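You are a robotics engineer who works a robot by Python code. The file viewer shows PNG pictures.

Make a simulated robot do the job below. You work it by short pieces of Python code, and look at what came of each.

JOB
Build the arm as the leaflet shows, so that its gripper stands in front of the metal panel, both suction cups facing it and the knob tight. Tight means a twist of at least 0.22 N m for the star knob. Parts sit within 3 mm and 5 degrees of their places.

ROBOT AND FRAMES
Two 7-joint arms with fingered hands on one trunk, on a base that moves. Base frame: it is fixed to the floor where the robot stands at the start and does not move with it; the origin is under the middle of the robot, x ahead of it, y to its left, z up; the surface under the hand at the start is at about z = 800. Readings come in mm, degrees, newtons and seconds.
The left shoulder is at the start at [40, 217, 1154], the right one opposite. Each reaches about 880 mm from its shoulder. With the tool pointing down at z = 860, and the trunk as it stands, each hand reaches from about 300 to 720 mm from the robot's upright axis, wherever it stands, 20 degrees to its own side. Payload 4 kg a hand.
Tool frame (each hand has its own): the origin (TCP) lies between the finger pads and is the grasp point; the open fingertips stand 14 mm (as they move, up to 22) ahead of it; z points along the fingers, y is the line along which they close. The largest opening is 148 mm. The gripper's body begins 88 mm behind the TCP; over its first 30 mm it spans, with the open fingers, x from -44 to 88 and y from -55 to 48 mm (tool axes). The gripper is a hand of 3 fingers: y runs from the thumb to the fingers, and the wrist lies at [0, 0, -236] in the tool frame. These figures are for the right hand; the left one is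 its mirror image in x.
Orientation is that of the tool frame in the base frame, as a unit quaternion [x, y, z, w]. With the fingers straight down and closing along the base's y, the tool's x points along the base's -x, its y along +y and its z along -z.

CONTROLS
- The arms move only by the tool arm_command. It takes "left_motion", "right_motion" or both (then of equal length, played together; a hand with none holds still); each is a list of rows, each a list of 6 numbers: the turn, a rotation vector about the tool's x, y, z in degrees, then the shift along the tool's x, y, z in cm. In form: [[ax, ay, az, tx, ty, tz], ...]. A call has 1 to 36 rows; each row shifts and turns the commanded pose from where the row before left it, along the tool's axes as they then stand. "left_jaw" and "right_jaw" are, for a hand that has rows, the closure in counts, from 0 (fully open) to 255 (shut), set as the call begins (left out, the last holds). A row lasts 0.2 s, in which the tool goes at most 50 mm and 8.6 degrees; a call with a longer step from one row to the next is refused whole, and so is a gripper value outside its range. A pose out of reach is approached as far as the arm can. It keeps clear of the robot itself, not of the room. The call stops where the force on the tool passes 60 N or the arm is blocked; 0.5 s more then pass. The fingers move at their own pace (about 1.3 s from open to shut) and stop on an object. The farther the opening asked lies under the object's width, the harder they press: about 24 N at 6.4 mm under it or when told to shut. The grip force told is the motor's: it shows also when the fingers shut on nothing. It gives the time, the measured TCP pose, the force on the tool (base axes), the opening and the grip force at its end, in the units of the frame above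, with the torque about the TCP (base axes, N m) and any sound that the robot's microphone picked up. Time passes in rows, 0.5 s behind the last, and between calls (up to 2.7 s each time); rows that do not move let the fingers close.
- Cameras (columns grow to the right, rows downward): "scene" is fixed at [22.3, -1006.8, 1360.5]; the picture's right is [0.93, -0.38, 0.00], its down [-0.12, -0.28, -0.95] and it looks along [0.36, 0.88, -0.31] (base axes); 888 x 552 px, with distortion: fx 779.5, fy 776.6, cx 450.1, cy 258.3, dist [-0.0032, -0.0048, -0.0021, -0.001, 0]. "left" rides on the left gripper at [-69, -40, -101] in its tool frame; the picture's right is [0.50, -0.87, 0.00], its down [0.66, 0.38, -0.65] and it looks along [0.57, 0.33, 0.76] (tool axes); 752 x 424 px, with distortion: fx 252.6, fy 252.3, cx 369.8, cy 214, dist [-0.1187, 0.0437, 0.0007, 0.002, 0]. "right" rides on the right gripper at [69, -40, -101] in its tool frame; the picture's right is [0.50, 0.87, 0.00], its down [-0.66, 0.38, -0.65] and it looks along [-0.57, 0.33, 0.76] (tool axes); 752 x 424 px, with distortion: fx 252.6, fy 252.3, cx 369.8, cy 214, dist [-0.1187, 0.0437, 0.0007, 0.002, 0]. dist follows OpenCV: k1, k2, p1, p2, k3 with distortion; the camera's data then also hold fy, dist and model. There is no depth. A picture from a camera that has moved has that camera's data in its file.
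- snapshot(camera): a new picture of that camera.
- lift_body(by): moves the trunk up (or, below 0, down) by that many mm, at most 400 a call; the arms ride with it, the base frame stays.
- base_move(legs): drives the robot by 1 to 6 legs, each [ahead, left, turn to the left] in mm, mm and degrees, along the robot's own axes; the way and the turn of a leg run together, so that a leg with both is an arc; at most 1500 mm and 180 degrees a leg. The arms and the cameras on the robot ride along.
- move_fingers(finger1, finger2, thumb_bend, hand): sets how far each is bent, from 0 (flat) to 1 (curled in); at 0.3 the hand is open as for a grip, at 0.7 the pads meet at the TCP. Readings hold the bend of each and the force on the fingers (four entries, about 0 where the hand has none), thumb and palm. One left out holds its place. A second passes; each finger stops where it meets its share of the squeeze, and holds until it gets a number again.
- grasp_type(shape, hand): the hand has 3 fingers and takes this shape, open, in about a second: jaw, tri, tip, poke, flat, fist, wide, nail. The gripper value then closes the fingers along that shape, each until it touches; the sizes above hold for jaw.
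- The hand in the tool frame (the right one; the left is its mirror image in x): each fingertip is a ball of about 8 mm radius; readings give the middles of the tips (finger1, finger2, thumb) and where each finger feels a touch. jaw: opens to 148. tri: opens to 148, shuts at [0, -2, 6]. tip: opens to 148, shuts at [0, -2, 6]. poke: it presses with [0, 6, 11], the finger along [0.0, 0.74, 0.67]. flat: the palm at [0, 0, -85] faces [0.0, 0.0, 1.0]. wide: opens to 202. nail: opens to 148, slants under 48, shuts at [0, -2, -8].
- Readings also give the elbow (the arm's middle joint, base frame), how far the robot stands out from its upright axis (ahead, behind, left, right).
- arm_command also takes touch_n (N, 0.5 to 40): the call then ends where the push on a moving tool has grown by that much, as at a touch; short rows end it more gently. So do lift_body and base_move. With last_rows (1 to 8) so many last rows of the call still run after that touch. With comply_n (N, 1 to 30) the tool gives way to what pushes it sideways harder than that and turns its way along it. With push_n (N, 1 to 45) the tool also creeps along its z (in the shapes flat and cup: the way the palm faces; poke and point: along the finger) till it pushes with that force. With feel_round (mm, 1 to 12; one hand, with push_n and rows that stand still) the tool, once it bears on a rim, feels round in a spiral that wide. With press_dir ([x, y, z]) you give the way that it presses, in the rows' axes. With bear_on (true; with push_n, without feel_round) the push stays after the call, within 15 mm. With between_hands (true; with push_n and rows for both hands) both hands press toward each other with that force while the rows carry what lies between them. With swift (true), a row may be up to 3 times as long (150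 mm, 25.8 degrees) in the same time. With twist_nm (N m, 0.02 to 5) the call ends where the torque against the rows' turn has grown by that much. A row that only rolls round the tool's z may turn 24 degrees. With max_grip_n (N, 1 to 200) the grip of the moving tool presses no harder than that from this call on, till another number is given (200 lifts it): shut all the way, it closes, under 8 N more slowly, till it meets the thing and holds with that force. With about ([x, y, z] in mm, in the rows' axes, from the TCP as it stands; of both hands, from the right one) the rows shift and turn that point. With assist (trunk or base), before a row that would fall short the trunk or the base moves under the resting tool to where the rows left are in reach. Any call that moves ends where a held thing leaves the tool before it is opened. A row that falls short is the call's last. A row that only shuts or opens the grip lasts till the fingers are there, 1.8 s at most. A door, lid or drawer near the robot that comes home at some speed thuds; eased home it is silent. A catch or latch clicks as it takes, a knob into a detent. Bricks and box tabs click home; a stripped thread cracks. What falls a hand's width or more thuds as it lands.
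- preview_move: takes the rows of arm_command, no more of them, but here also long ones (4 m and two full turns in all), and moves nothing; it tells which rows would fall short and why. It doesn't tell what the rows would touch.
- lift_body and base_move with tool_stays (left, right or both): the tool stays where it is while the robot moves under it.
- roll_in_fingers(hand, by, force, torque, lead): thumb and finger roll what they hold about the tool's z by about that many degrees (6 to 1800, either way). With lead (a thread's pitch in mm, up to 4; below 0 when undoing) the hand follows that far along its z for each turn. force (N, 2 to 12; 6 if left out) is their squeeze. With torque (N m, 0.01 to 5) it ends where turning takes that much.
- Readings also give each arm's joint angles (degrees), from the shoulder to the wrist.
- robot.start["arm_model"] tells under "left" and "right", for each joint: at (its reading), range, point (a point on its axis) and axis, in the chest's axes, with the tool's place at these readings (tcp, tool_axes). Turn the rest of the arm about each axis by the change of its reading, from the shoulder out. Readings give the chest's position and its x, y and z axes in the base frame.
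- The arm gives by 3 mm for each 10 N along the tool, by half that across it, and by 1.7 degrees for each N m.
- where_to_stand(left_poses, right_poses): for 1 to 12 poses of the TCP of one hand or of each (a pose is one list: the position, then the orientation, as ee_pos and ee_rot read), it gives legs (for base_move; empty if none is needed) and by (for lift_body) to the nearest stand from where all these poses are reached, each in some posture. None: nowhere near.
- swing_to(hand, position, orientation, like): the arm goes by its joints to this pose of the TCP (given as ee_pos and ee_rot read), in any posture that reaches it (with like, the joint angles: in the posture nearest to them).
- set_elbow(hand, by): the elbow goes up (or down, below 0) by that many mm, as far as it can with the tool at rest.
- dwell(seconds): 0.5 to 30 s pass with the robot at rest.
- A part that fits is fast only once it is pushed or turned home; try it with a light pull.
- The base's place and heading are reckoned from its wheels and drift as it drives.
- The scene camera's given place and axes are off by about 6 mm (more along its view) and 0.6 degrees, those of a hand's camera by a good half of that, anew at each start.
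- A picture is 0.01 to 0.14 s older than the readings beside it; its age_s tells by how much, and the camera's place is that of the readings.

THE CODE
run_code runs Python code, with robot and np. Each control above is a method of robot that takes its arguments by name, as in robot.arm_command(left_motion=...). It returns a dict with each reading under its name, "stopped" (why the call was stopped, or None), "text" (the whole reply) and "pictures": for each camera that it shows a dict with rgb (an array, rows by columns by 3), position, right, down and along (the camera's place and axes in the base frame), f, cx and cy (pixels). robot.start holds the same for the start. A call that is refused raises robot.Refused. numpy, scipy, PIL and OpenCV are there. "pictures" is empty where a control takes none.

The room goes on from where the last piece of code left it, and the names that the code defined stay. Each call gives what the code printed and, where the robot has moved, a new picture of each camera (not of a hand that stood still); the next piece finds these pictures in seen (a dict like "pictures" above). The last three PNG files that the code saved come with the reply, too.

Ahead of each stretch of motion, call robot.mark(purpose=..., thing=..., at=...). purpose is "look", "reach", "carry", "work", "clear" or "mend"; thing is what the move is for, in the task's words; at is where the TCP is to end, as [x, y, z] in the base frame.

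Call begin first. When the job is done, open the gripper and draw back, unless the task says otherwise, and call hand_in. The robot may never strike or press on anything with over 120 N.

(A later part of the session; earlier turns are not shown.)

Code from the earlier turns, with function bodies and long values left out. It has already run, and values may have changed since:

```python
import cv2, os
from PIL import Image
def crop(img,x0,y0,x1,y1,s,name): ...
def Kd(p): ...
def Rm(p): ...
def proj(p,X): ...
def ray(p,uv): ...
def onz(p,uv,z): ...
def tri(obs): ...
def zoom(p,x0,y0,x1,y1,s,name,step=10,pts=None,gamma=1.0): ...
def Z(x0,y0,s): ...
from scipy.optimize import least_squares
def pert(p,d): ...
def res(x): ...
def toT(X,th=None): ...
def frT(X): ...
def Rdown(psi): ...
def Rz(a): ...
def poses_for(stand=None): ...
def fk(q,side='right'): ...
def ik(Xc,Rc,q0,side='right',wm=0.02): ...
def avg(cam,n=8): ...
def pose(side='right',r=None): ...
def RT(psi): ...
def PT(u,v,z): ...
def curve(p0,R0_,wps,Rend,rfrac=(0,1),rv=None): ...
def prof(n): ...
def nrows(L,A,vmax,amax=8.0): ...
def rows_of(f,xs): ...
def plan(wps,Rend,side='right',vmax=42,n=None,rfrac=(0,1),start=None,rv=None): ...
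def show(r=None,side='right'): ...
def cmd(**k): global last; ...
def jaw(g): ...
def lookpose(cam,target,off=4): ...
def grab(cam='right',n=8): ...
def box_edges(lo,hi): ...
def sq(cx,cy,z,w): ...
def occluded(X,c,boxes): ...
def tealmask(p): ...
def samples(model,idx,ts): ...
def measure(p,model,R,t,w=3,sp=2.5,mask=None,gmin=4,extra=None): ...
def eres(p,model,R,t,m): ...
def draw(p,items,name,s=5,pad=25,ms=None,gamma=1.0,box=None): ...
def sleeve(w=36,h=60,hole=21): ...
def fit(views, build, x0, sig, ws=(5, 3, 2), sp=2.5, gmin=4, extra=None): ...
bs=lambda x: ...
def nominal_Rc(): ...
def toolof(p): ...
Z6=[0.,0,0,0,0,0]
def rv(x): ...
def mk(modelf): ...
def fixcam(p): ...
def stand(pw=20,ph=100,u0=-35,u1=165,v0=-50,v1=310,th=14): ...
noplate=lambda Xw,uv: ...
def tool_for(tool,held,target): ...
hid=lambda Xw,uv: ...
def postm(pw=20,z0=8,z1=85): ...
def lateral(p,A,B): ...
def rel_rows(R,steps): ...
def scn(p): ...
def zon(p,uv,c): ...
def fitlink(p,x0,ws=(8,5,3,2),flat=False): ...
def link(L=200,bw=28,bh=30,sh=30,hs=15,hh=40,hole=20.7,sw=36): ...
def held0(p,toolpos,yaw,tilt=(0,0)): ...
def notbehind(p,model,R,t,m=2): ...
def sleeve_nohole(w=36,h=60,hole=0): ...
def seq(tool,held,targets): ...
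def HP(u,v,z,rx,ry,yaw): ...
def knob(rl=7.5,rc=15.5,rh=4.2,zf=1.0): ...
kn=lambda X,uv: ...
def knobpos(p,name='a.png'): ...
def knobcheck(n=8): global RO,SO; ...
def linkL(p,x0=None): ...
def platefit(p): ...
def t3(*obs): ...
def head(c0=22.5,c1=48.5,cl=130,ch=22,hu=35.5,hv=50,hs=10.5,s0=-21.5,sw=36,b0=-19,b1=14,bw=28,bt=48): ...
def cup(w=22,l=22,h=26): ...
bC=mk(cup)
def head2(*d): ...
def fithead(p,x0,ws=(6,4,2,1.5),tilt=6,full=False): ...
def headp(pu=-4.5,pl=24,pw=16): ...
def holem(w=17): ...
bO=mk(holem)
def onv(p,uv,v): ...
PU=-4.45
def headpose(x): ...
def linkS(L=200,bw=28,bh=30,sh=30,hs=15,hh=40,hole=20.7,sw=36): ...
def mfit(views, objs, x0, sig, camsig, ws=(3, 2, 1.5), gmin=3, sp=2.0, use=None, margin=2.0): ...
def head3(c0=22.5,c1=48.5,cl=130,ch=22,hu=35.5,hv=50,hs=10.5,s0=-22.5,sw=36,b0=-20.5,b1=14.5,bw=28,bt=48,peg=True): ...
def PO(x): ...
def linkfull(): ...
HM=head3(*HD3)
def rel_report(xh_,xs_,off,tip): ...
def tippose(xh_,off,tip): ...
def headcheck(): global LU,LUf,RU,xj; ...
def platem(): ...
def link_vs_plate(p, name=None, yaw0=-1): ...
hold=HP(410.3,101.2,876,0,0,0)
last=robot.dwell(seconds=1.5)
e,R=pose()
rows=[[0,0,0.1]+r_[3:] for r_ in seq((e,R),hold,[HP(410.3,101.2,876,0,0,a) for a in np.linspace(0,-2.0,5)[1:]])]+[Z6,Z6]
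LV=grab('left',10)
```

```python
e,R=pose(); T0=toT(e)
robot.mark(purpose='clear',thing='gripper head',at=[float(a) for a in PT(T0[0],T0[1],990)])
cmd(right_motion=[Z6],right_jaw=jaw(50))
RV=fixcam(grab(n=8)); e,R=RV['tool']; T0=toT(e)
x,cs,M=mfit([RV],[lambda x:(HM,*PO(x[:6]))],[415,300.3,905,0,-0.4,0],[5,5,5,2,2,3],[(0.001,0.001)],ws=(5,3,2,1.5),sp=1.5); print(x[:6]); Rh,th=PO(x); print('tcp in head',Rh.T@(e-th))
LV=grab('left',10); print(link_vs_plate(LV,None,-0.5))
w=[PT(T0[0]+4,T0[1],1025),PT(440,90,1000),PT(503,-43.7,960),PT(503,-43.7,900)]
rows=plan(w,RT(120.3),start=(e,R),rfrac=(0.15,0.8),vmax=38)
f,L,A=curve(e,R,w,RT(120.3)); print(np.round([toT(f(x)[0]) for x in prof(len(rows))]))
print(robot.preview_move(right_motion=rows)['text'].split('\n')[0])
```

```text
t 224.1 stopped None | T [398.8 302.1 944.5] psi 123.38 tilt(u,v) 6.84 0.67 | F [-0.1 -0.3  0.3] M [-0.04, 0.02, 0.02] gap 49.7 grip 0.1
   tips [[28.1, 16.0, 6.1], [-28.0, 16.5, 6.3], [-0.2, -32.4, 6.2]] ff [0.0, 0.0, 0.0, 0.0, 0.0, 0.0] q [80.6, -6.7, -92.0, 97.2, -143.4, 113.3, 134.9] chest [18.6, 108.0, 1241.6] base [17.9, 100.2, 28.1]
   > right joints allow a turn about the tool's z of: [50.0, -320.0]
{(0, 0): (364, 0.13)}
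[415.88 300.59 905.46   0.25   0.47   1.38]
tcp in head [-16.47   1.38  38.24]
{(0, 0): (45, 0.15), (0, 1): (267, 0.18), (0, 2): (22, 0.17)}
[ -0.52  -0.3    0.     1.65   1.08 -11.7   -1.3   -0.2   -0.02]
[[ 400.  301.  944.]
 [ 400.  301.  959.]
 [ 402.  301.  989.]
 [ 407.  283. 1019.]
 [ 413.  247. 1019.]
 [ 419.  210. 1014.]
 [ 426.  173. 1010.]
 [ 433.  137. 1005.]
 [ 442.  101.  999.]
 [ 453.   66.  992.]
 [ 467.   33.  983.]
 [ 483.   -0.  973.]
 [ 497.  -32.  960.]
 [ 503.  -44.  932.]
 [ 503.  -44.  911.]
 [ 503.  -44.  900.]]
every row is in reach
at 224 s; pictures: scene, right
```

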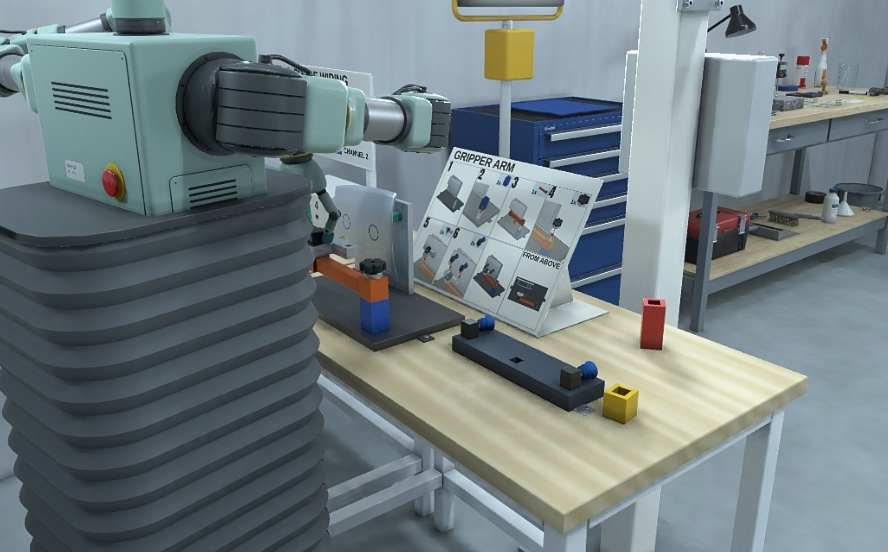

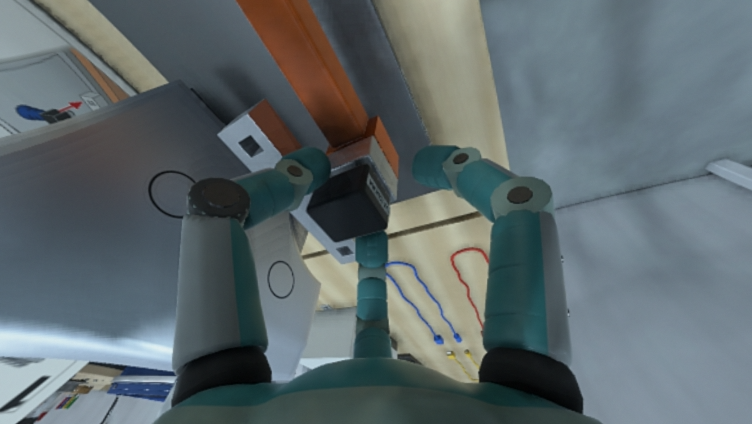

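```python
robot.mark(purpose='reach',thing='suction cup',at=[float(a) for a in PT(502,-43.7,851)])
cmd(right_motion=rows)
RW=fixcam(grab(n=10))
x,ms=fit([RW],bC,[506.5,-43.7,827,0,0,0.3,22,22,28],[5,5,1,0.3,0.3,2,0.01,0.01,2],ws=(5,3,2,1.5),gmin=2,sp=1.5); print(x); xc=x
draw(RW,[bC(x)],'a.png',s=8,ms=ms,gamma=0.7,pad=45)
```

```text
t 228.2 stopped None | T [499.2 -42.5 898.2] psi 119.81 tilt(u,v) -0.11 -0.01 | F [ 0.4 -0.1  0.2] M [0.01, -0.0, 0.02] gap 50.0 grip 0.1
   tips [[28.1, 16.0, 6.1], [-28.0, 16.5, 6.3], [-0.2, -32.4, 6.2]] ff [0.1, 0.1, 0.1, 0.0, 0.0, 0.0] q [74.0, 49.5, -89.9, 118.1, -136.5, 101.6, 109.6] chest [20.0, 105.8, 1244.2] base [17.8, 100.2, 28.1]
   > right joints allow a turn about the tool's z of: [90.0, -300.0]
n [149] med err [0.2]
[505.51 -41.48 825.28   0.22   0.7   -0.05  22.    22.    27.5 ]
a.png origin 297 83 scale 7
at 228 s; pictures: scene, right, a.png
```

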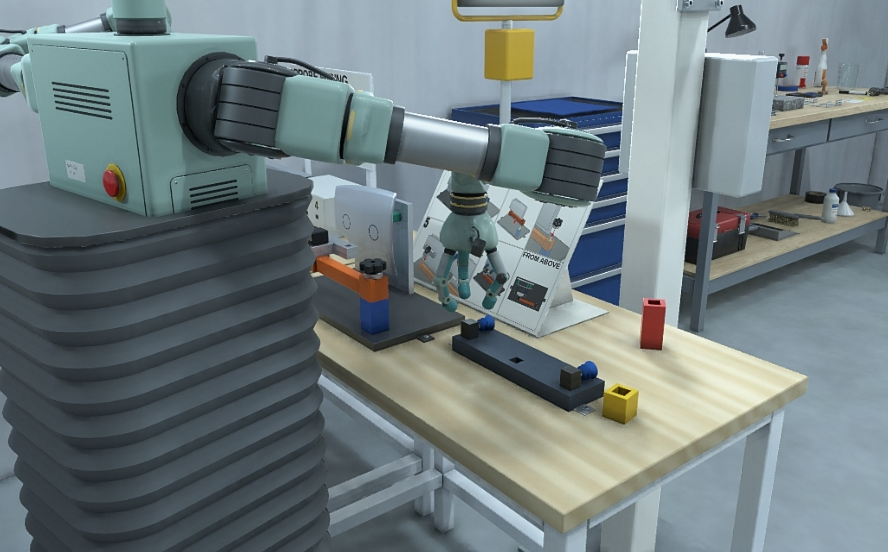

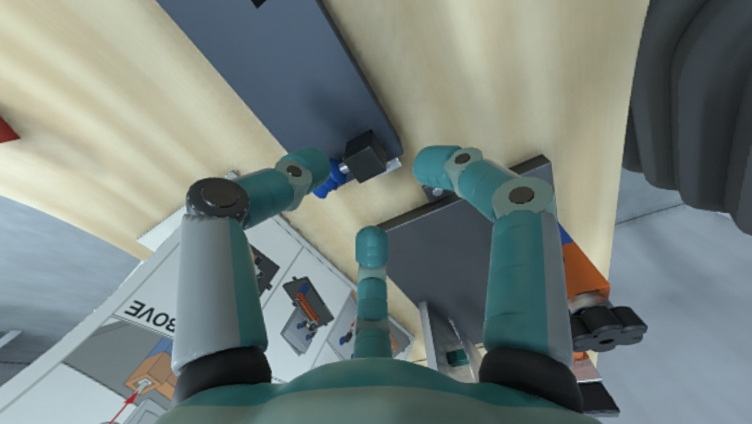

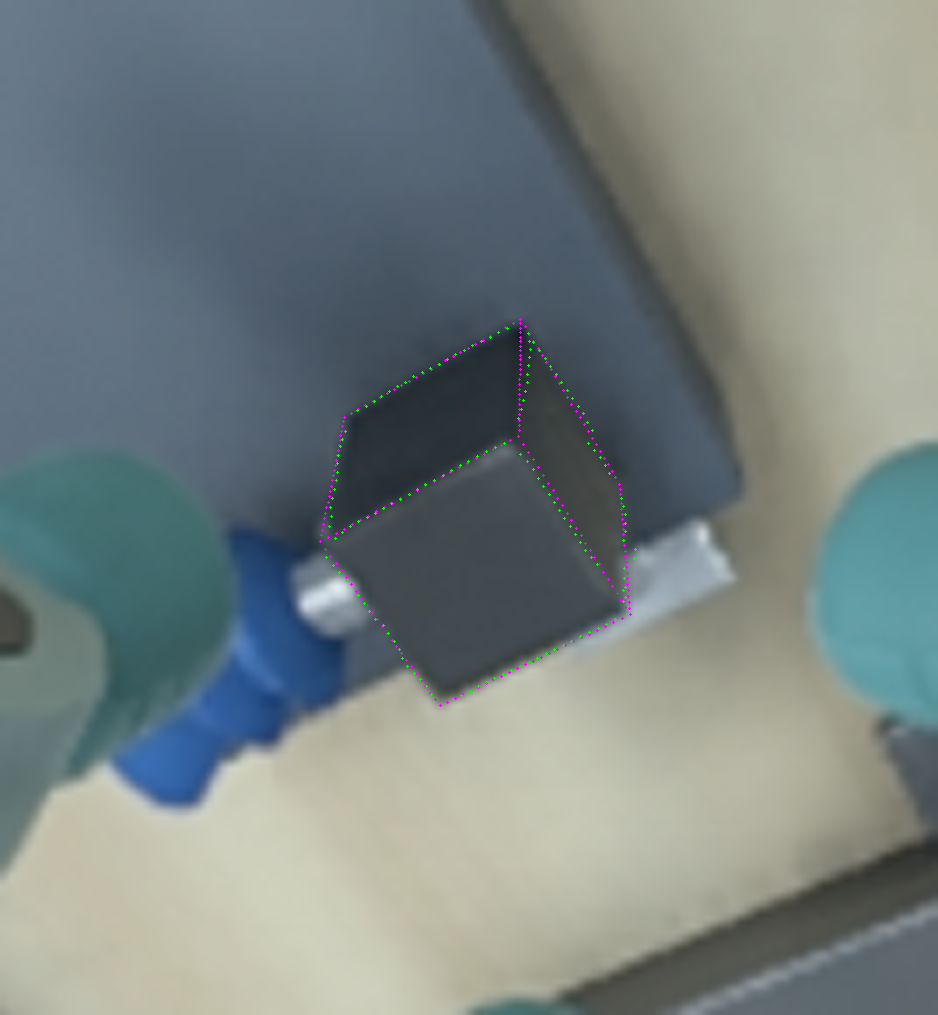

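```python
tgt=PT(500.8,-42.3,851.2)
cmd(right_motion=plan([tgt+[0,0,24],tgt],RT(120.2),start=RW['tool'],vmax=18))
RX=fixcam(grab(n=10)); e,R=RX['tool']
x,ms=fit([RX],bC,[505.3,-42.3,827,0,0,0.2,21.5,21.5,27.5],[5,5,1,0.3,0.3,2,0.5,0.5,1],ws=(5,3,2,1.5),gmin=2,sp=1.5); print(x); xc=x
print('tcp in cup',bC(x)[1].T@(e-bC(x)[2]))
draw(RX,[bC(x)],'a.png',s=8,ms=ms,gamma=0.7,pad=45)
```

```text
t 229.7 stopped None | T [500.7 -43.3 851.9] psi 120.32 tilt(u,v) -0.10 -0.13 | F [ 1.3  0.5 -0.3] M [-0.01, 0.01, 0.04] gap 50.0 grip 0.1
   tips [[28.1, 16.0, 6.1], [-28.0, 16.5, 6.3], [-0.2, -32.4, 6.2]] ff [0.1, 0.0, 0.0, 0.0, 0.0, 0.0] q [68.4, 48.2, -90.9, 114.3, -139.7, 96.7, 109.8] chest [20.0, 105.7, 1244.2] base [17.9, 100.2, 28.1]
   > right joints allow a turn about the tool's z of: [80.0, -310.0]
n [172] med err [0.29]
[506.01 -43.92 827.26   0.34   0.78  -0.78  21.58  21.8   27.69]
tcp in cup [-4.52  0.07 24.44]
a.png origin 290 113 scale 6
at 230 s; pictures: scene, right, a.png
```

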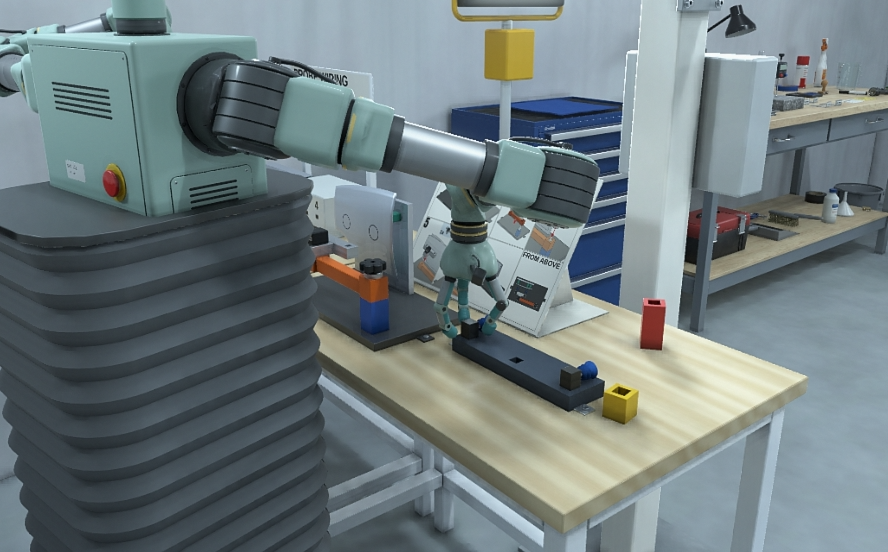

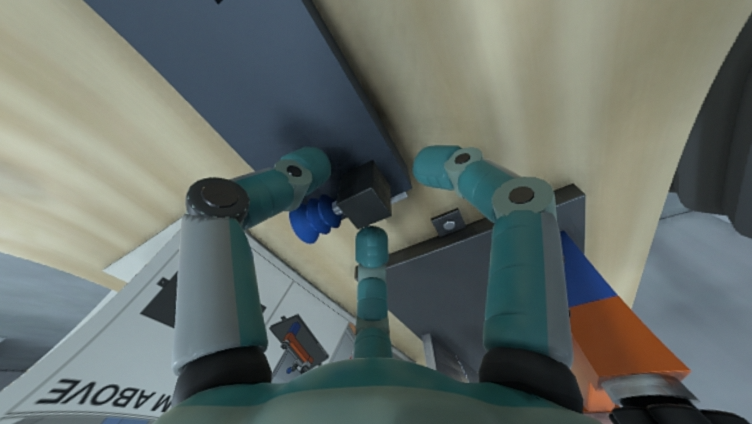

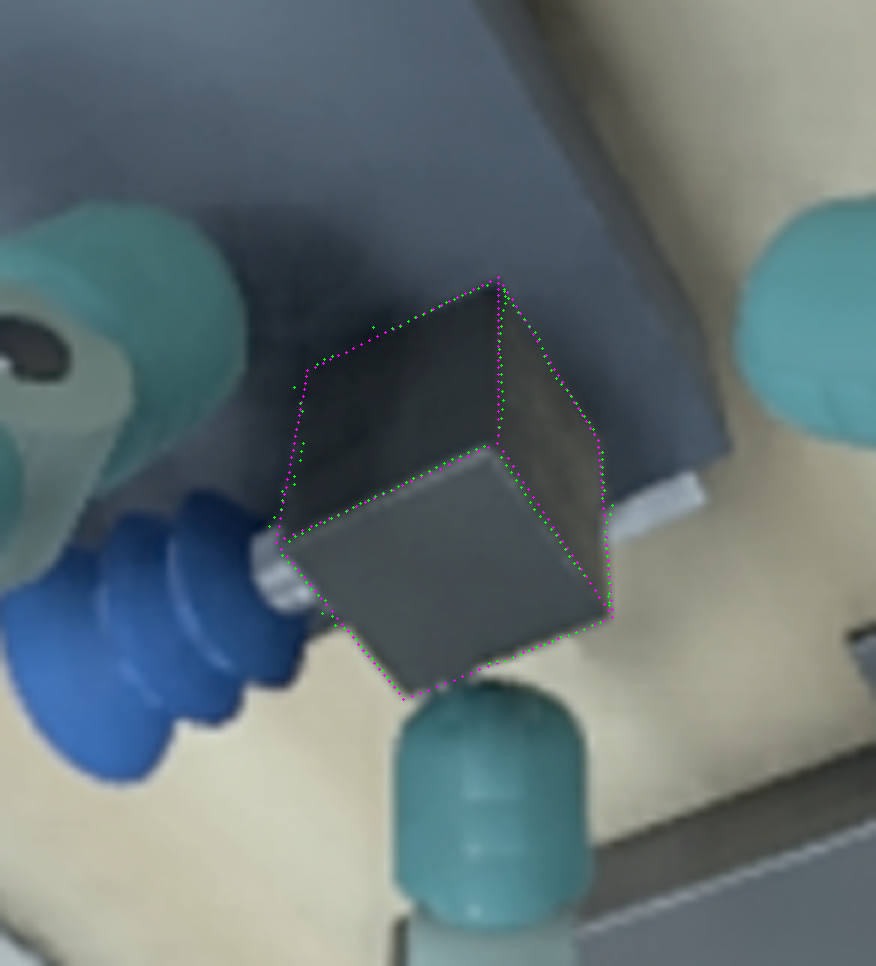

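```python
cmd(right_motion=[Z6]*4,right_jaw=255,max_grip_n=10)
RX2=fixcam(grab(n=8))
```

```text
t 232.1 stopped None | T [500.5 -43.  851.9] psi 120.32 tilt(u,v) -0.21 -0.14 | F [-1.4  0.5 -0.1] M [0.02, 0.02, -0.01] gap 19.6 grip 7.0
   tips [[10.0, 5.9, 5.8], [-18.4, 10.2, 6.0], [0.4, -19.7, 5.5]] ff [3.8, 3.4, 0.1, 0.0, 3.4, 0.0] q [68.4, 48.1, -90.9, 114.2, -139.6, 96.8, 109.8] chest [19.9, 105.7, 1244.2] base [17.8, 100.2, 28.1]
   > right_touch: [[4.0, 3.2, 5.9], [-15.3, 5.7, 5.8], [-2.9, -12.8, 5.3]]
   > right joints allow a turn about the tool's z of: [80.0, -310.0]
at 232 s; pictures: scene, right
```

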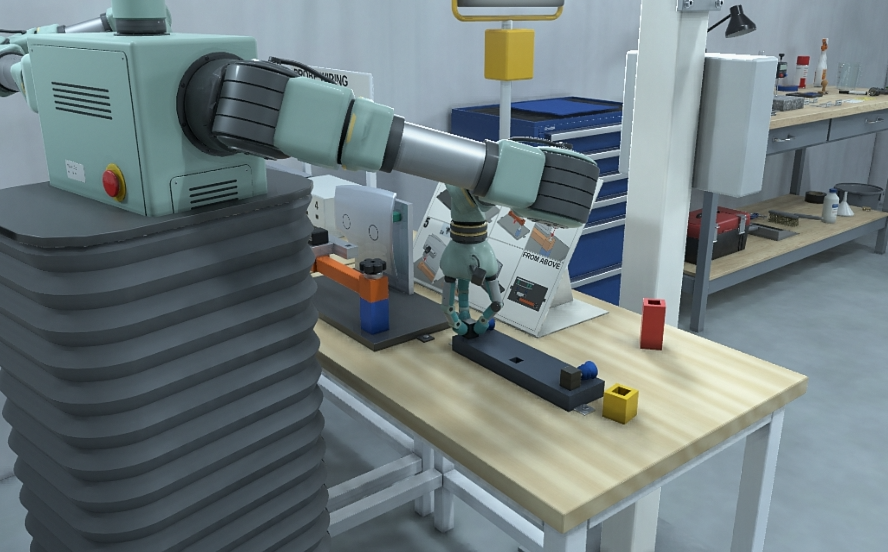

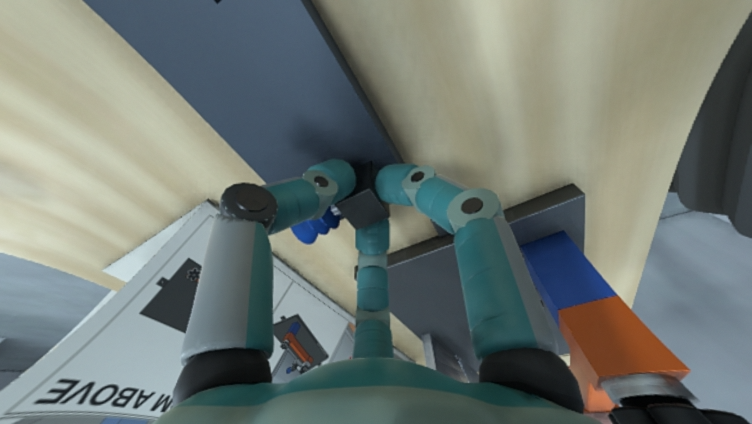

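```python
e,R=RX2['tool']
robot.mark(purpose='carry',thing='suction cup',at=[float(a) for a in PT(446,351,951)])
cmd(right_motion=rel_rows(R,[(0.5,0,2),(0.5,0,3)]+[(0,0,5)]*8),touch_n=8)
RY=fixcam(grab(n=12)); SY=scn(grab('scene',8))
zoom(RY,280,110,440,270,6,'a.png',gamma=0.6); zoom(SY,440,275,510,350,13,'b.png',step=5,gamma=0.7)
```

```text
t 234.6 stopped None | T [501.9 -41.  897.1] psi 120.32 tilt(u,v) -0.10 -0.13 | F [0.2 0.4 0.2] M [0.01, -0.01, 0.0] gap 20.0 grip 7.0
   tips [[9.4, 5.4, 5.2], [-17.0, 11.1, 5.5], [0.0, -17.5, 5.2]] ff [4.9, 5.1, 0.0, 0.0, 5.0, 0.0] q [73.5, 49.1, -89.4, 117.5, -136.8, 102.0, 108.7] chest [20.0, 105.8, 1244.2] base [17.8, 100.2, 28.1]
   > right_touch: [[3.7, 2.3, 5.3], [-14.9, 6.5, 6.5], [-3.1, -12.7, 5.7]]
   > right joints allow a turn about the tool's z of: [90.0, -300.0]
at 235 s; pictures: scene, right, a.png, b.png
```

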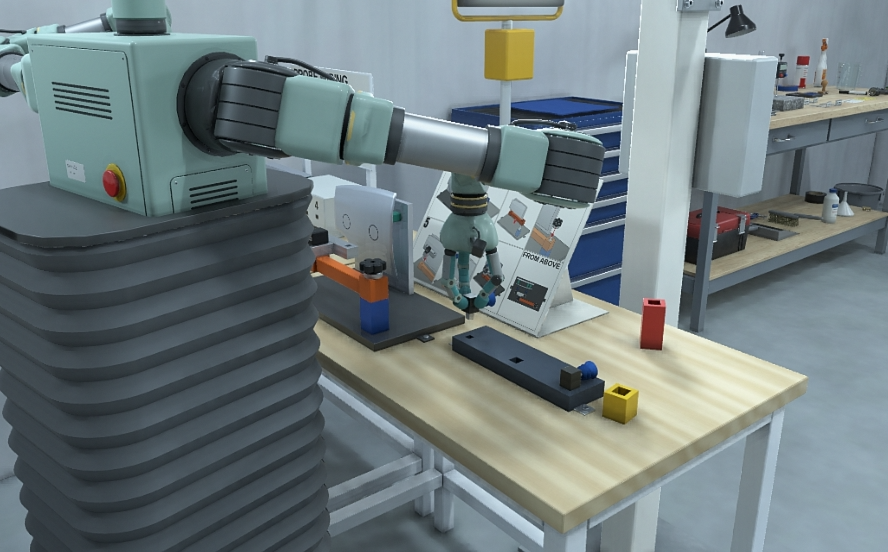

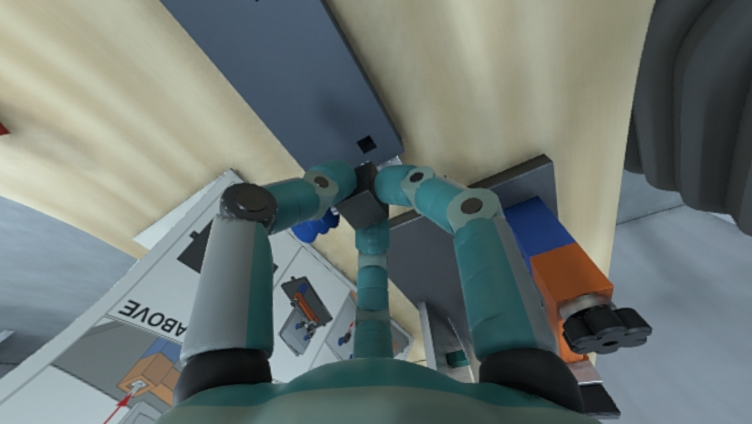

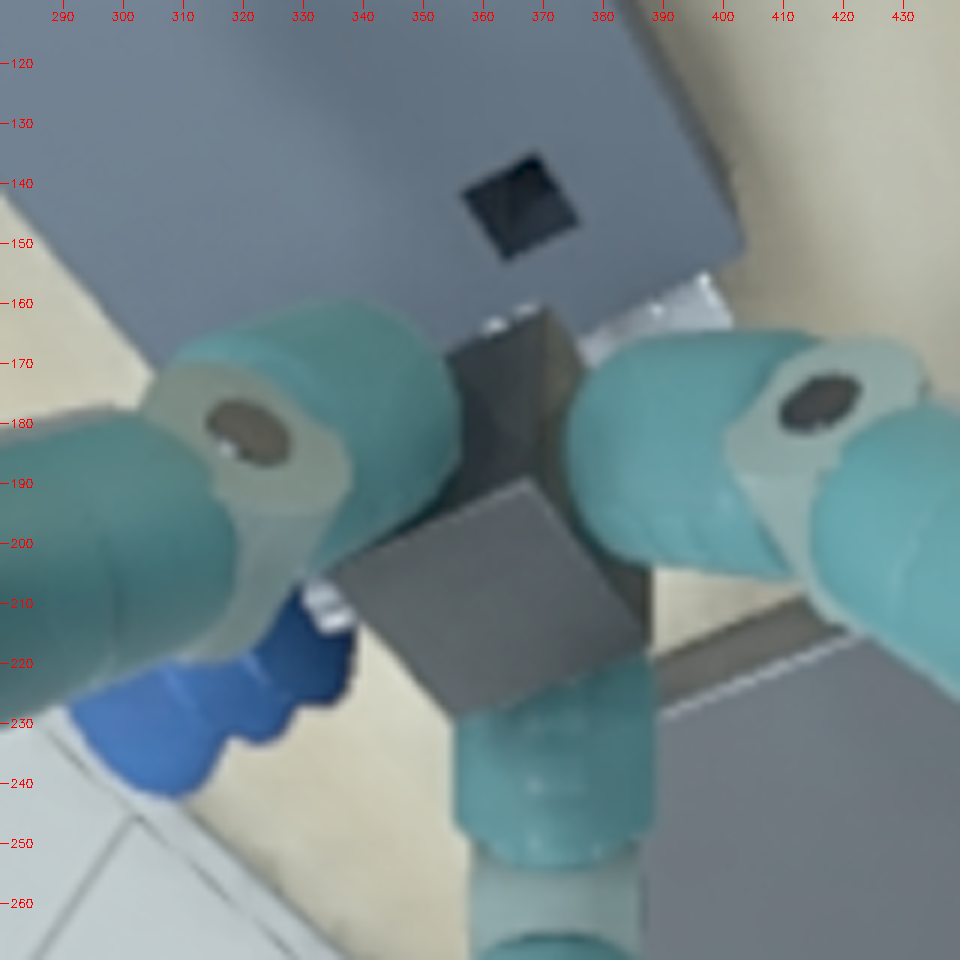

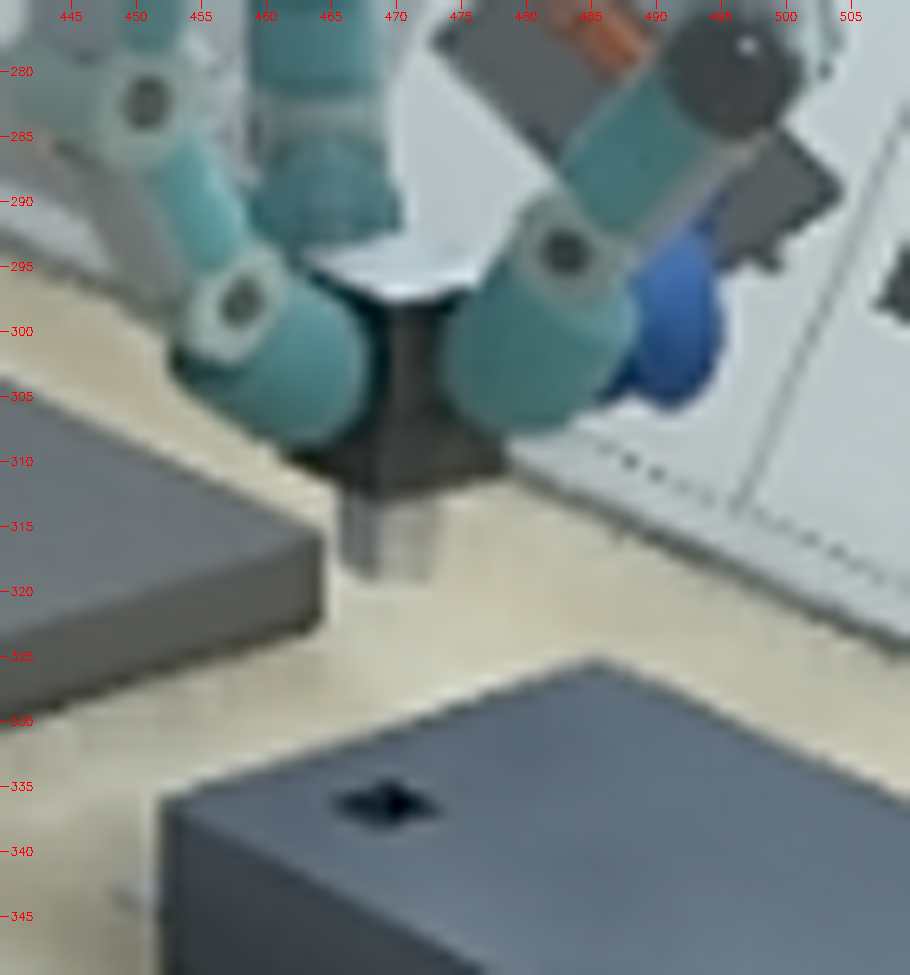

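```python
import inspect
e,R=pose(); print(toT(e),R)
```

```text
[501.91 -41.   897.1 ] [[-0.68 -0.73 -0.  ]
 [-0.73  0.68 -0.  ]
 [ 0.   -0.   -1.  ]]
at 235 s; pictures: none, as the robot has not moved
```

```python
print(HM['B']); print(len(HM['E'])); print(PU)
RY=fixcam(grab(n=10)); SY=scn(grab('scene',6)); LY=grab('left',6)
Image.fromarray(cv2.resize(RY['rgb'],None,fx=2,fy=2,interpolation=cv2.INTER_CUBIC)).save('a.png')
Image.fromarray(cv2.resize(SY['rgb'],None,fx=1.6,fy=1.6,interpolation=cv2.INTER_CUBIC)).save('b.png')
Image.fromarray(cv2.resize(LY['rgb'],None,fx=2,fy=2,interpolation=cv2.INTER_CUBIC)).save('c.png')
```

```text
[((np.float64(22.5), np.float64(-65.0), 0), (np.float64(48.54813852302947), np.float64(65.0), np.float64(21.824417085805337))), ((np.float64(-22.519883344791758), np.float64(-17.296602562465715), 0), (np.float64(22.5), np.float64(17.296602562465715), np.float64(21.824417085805337))), ((-20.5, -14.0, np.float64(21.824417085805337)), (14.5, 14.0, 48)), ((-12.45, -8, -24), (3.55, 8, 0))]
27
-4.45
at 235 s; pictures: a.png, b.png, c.png
```

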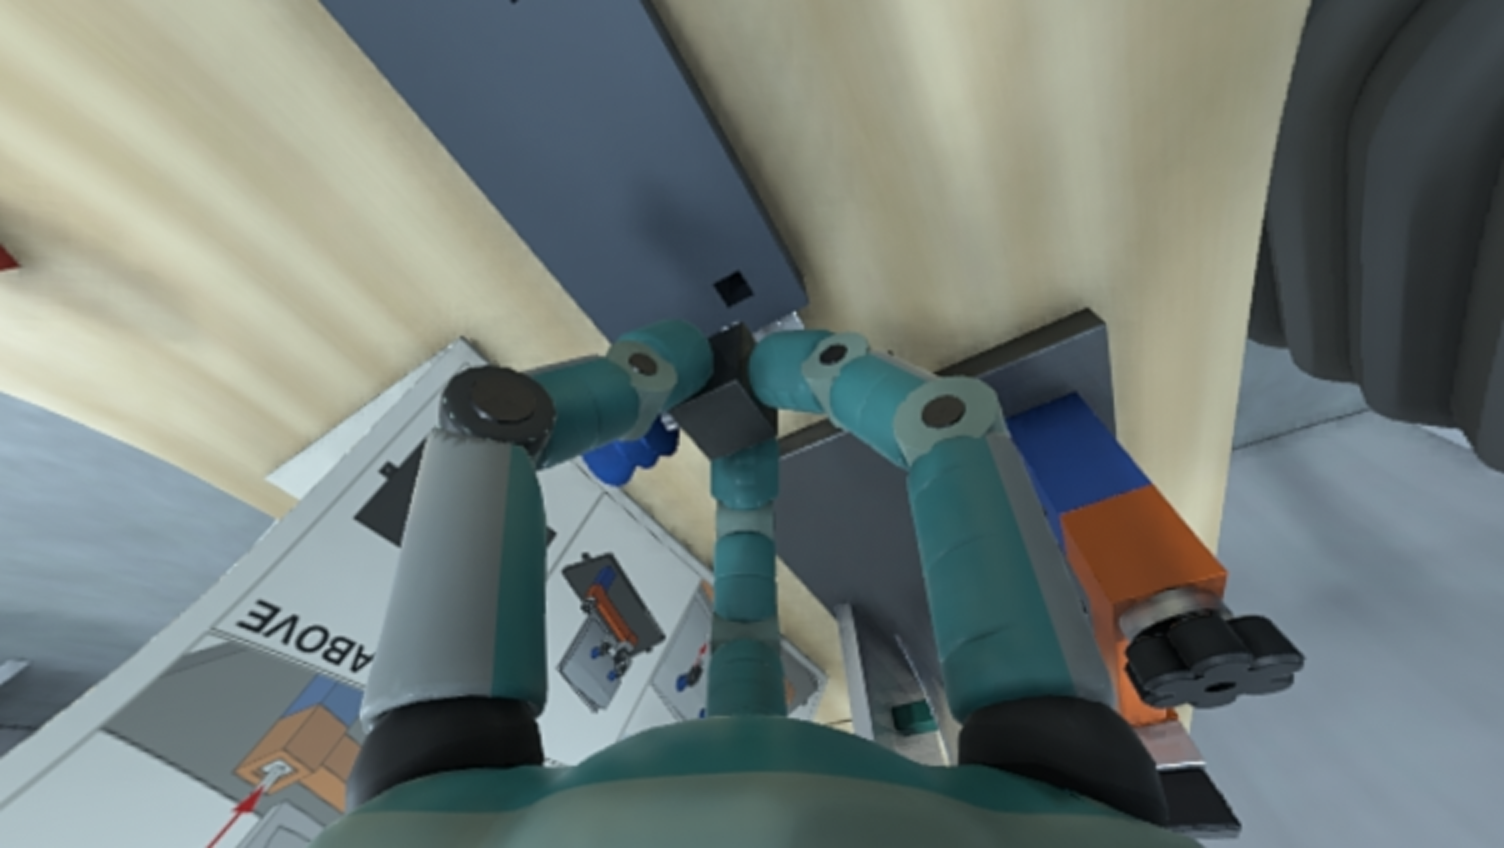

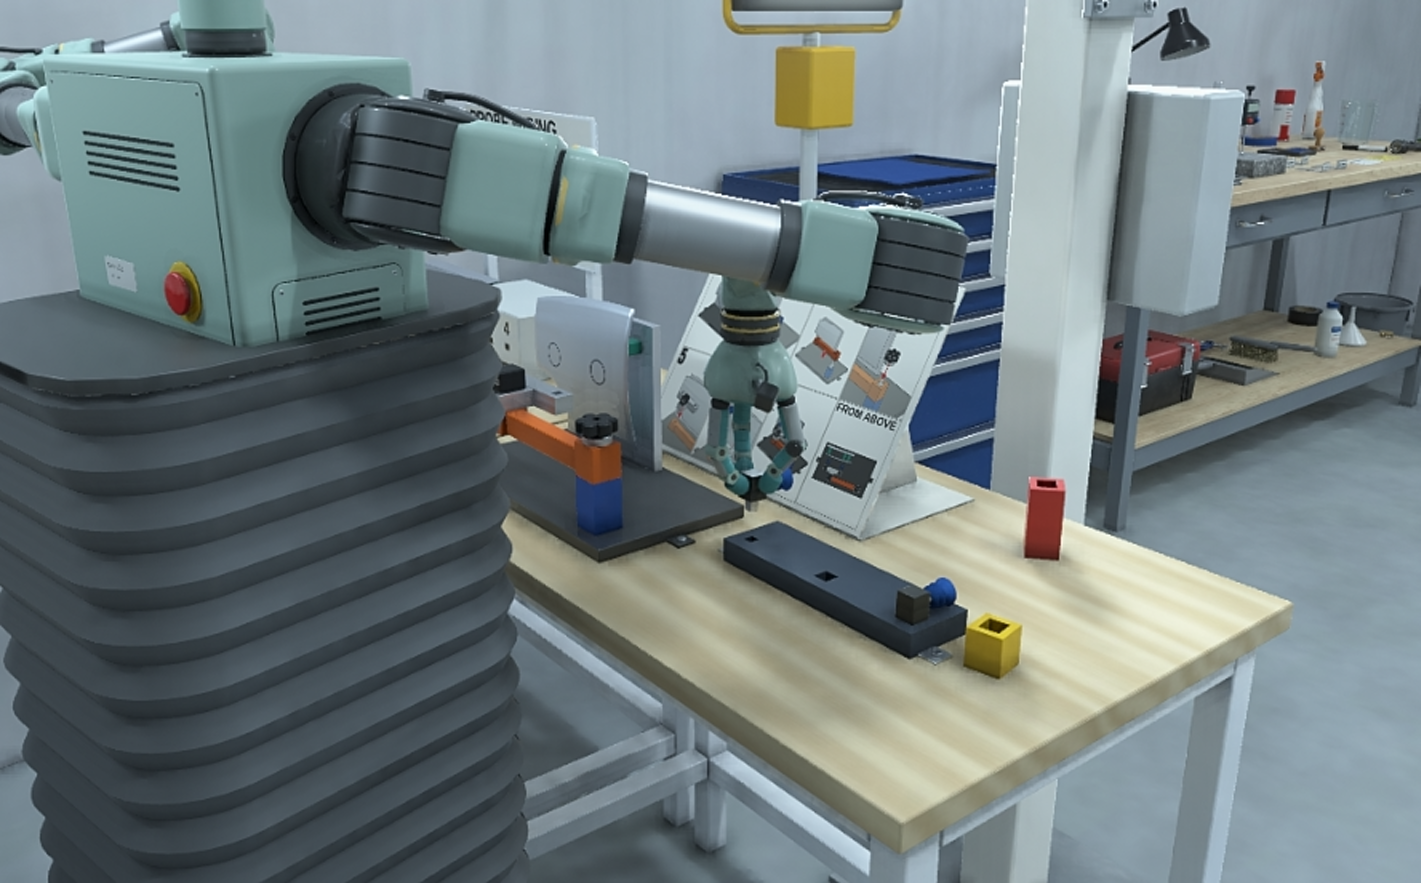

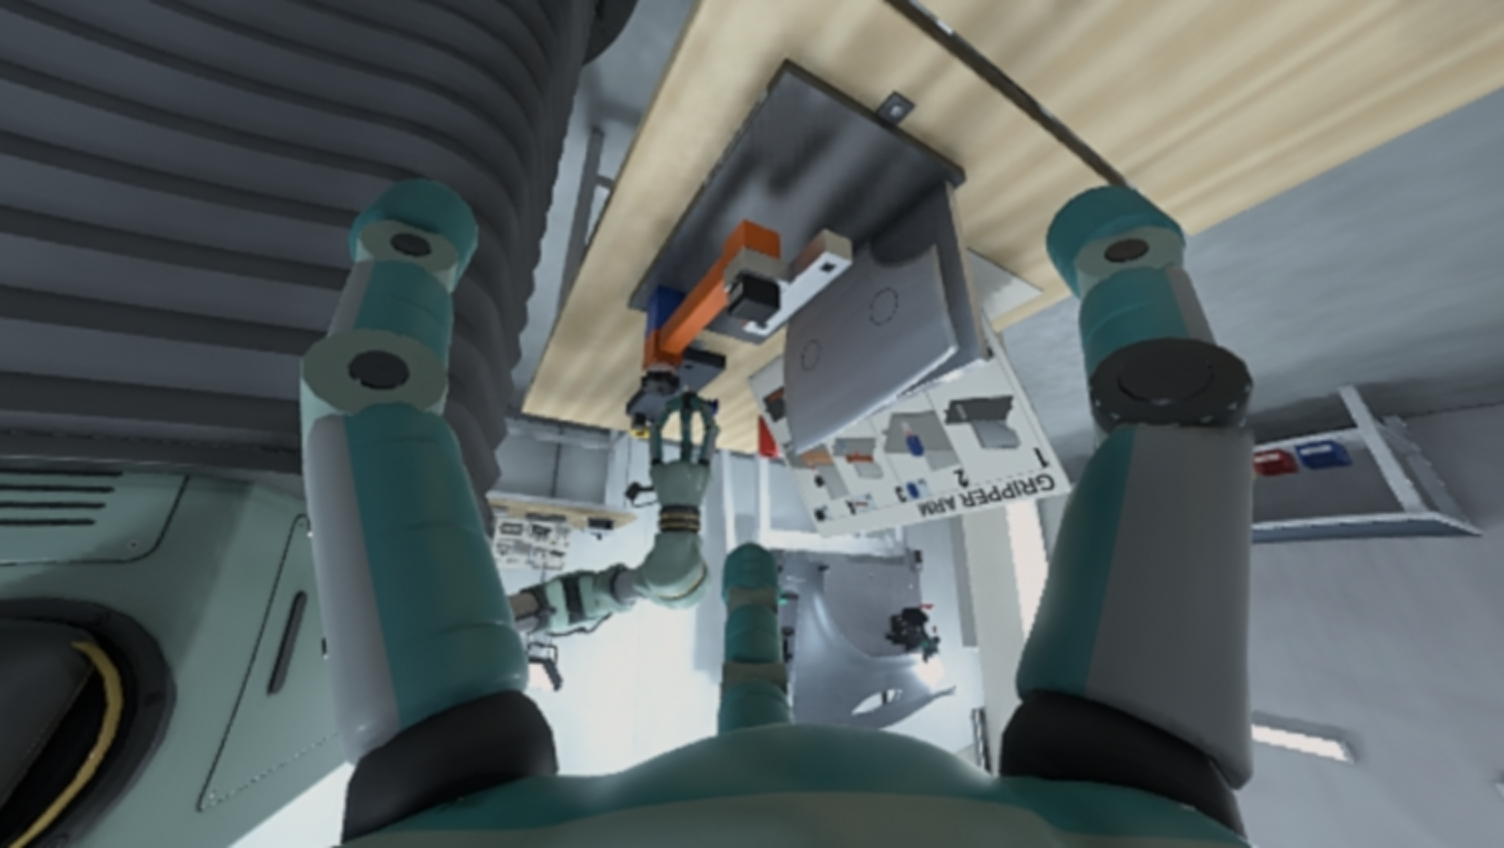

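```python
zoom(RY,310,125,420,245,9,'a.png',gamma=0.55)
e,R=RY['tool']; print(toT(e))
x0=[506.6,-41,872.7,0,0,0.3,21.6,21.8,27.7]
xc,ms=fit([RY],bC,x0,[3,3,3,5,5,5,0.01,0.01,0.01],ws=(4,3,2,1.5),sp=1.5,gmin=2)
print(xc)
draw(RY,[bC(xc)],'b.png',s=9,ms=ms,gamma=0.55,box=(310,125,420,245))
xo,mo=fit([RY],bO,[506.5,-41,827,0,0,0,10.6],[4,4,0.5,0.01,0.01,3,1],ws=(4,3,2,1.5),sp=1.0,gmin=2); print(xo)
zoom(SY,440,280,510,335,14,'c.png',gamma=0.7)
```

```text
[503.65 -42.65 896.98]
n [46] med err [0.13]
[508.22 -44.65 878.44   1.84 -11.1   -4.59  21.6   21.8   27.7 ]
b.png origin 310 125 scale 9
n [55] med err [0.07]
[506.53 -44.27 826.99  -0.     0.     0.3   11.19]
at 235 s; pictures: a.png, b.png, c.png
```

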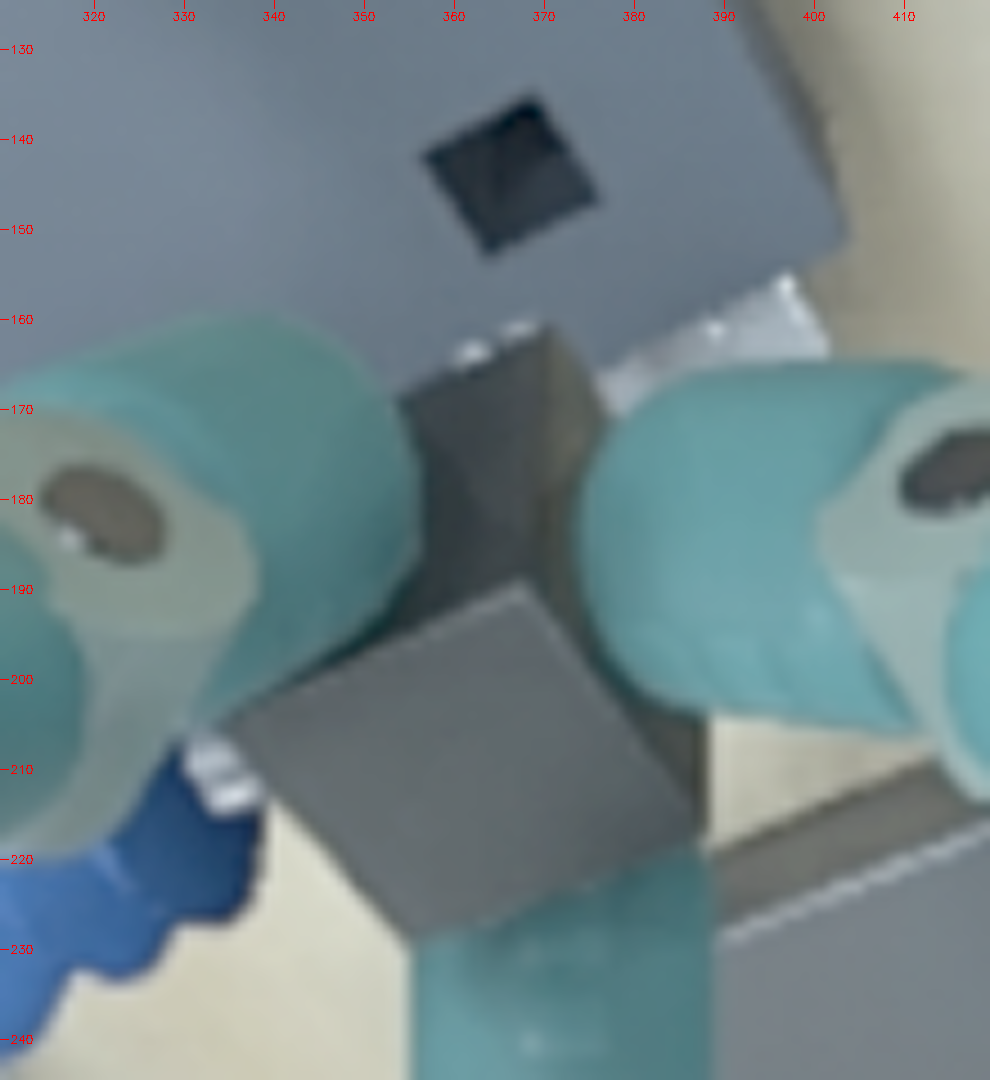

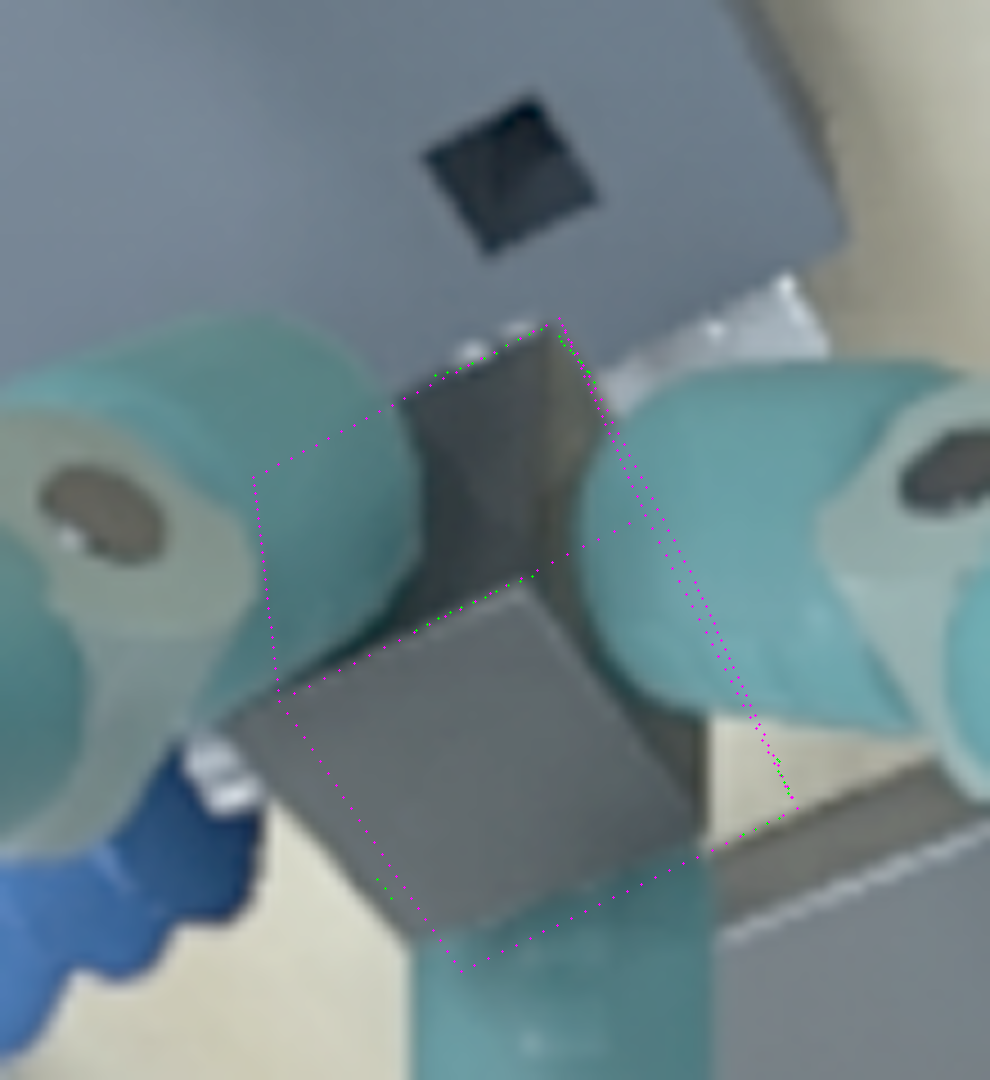

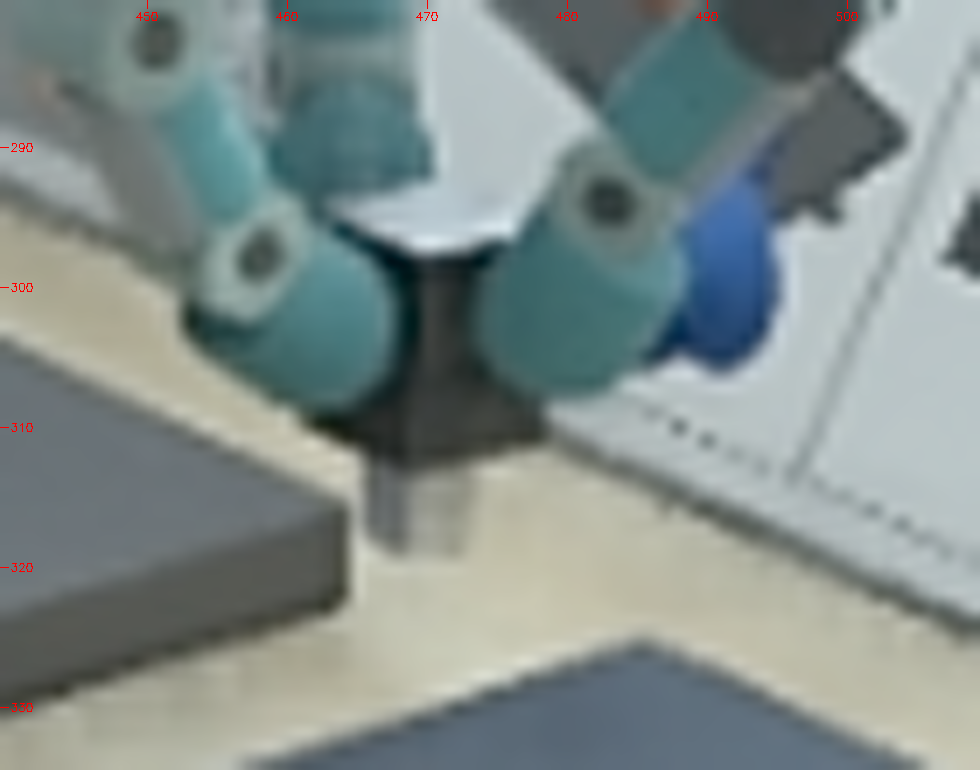

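```python
def cornerfit(p,pts,x0,sig=(5,5,5,8,8,8),dims=(21.6,21.8,27.7)):
    w,l,h=dims; x0=np.array(x0,float)
    X=np.array([[a*l/2,b*w/2,c*h] for (a,b,c),_ in pts]); uv=np.array([q for _,q in pts])
    def f(x):
        R,t=PO(x); return np.r_[(proj(p,X@R.T+t)-uv).ravel()/0.5,(x-x0)/np.array(sig)]
    s=least_squares(f,x0); print('res',np.round(s.fun[:-6]*0.5,2)); return s.x
R_,t_=PO([506.6,-44,872.7,0,0,0])
for a in (-1,1):
    for b in (-1,1):
        for c in (0,1): print((a,b,c),proj(RY,[R_@[a*10.9,b*10.8,c*27.7]+t_]))
```

```text
(-1, -1, 0) [[372.93 155.97]]
(-1, -1, 1) [[373.76 183.3 ]]
(-1, 1, 0) [[390.07 183.23]]
(-1, 1, 1) [[393.52 212.55]]
(1, -1, 0) [[341.06 172.38]]
(1, -1, 1) [[336.59 201.01]]
(1, 1, 0) [[359.77 197.27]]
(1, 1, 1) [[358.54 227.26]]
at 235 s; pictures: none, as the robot has not moved
```

```python
pts=[((-1,-1,0),(370.5,160.4)),((-1,-1,1),(367.7,189.2)),((1,-1,1),(334.6,204.2)),((1,1,1),(355.5,230.2)),((-1,1,1),(387.8,217.4))]
for dims in [(21.6,21.8,27.7),(20,20,26),(22,22,28),(20,20,28)]:
    xk=cornerfit(RY,pts,[507,-44,872.7,0,0,0],dims=dims); print(dims,xk)
RY['mask']=tealmask(RY)
m_=RY['rgb'].copy(); m_[RY['mask']]//=3
zoom(m_,310,125,420,245,9,'a.png',gamma=0.55)
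xc,ms=fit([RY],bC,np.r_[cornerfit(RY,pts,[507,-44,872.7,0,0,0]),21.6,21.8,27.7],[3,3,3,5,5,5,0.01,0.01,0.01],ws=(2,1.5),sp=1.5,gmin=2)
print(xc)
draw(RY,[bC(xc)],'b.png',s=9,ms=ms,gamma=0.55,box=(310,125,420,245))
```

```text
res [ 0.44  0.57  0.34  0.01 -1.11  0.61 -0.17 -0.63  0.5  -0.58]
(21.6, 21.8, 27.7) [509.56 -40.38 869.74   0.5    3.74   1.19]
res [ 0.32  0.59  0.31  0.02 -0.85  0.49 -0.07 -0.63  0.3  -0.5 ]
(20, 20, 26) [506.35 -45.7  878.98   0.75   3.44   1.  ]
res [ 0.35  0.52  0.34  0.01 -1.09  0.5  -0.1  -0.61  0.51 -0.44]
(22, 22, 28) [510.13 -39.5  868.16   0.36   3.7    1.02]
res [ 0.32  0.24  0.3  -0.07 -0.48  0.54 -0.09 -0.31 -0.04 -0.41]
(20, 20, 28) [507.23 -44.16 875.77   2.     2.55   0.89]
res [ 0.44  0.57  0.34  0.01 -1.11  0.61 -0.17 -0.63  0.5  -0.58]
n [60] med err [0.14]
[508.73 -41.67 871.67   0.92   4.4    0.39  21.6   21.8   27.7 ]
b.png origin 310 125 scale 9
at 235 s; pictures: a.png, b.png
```

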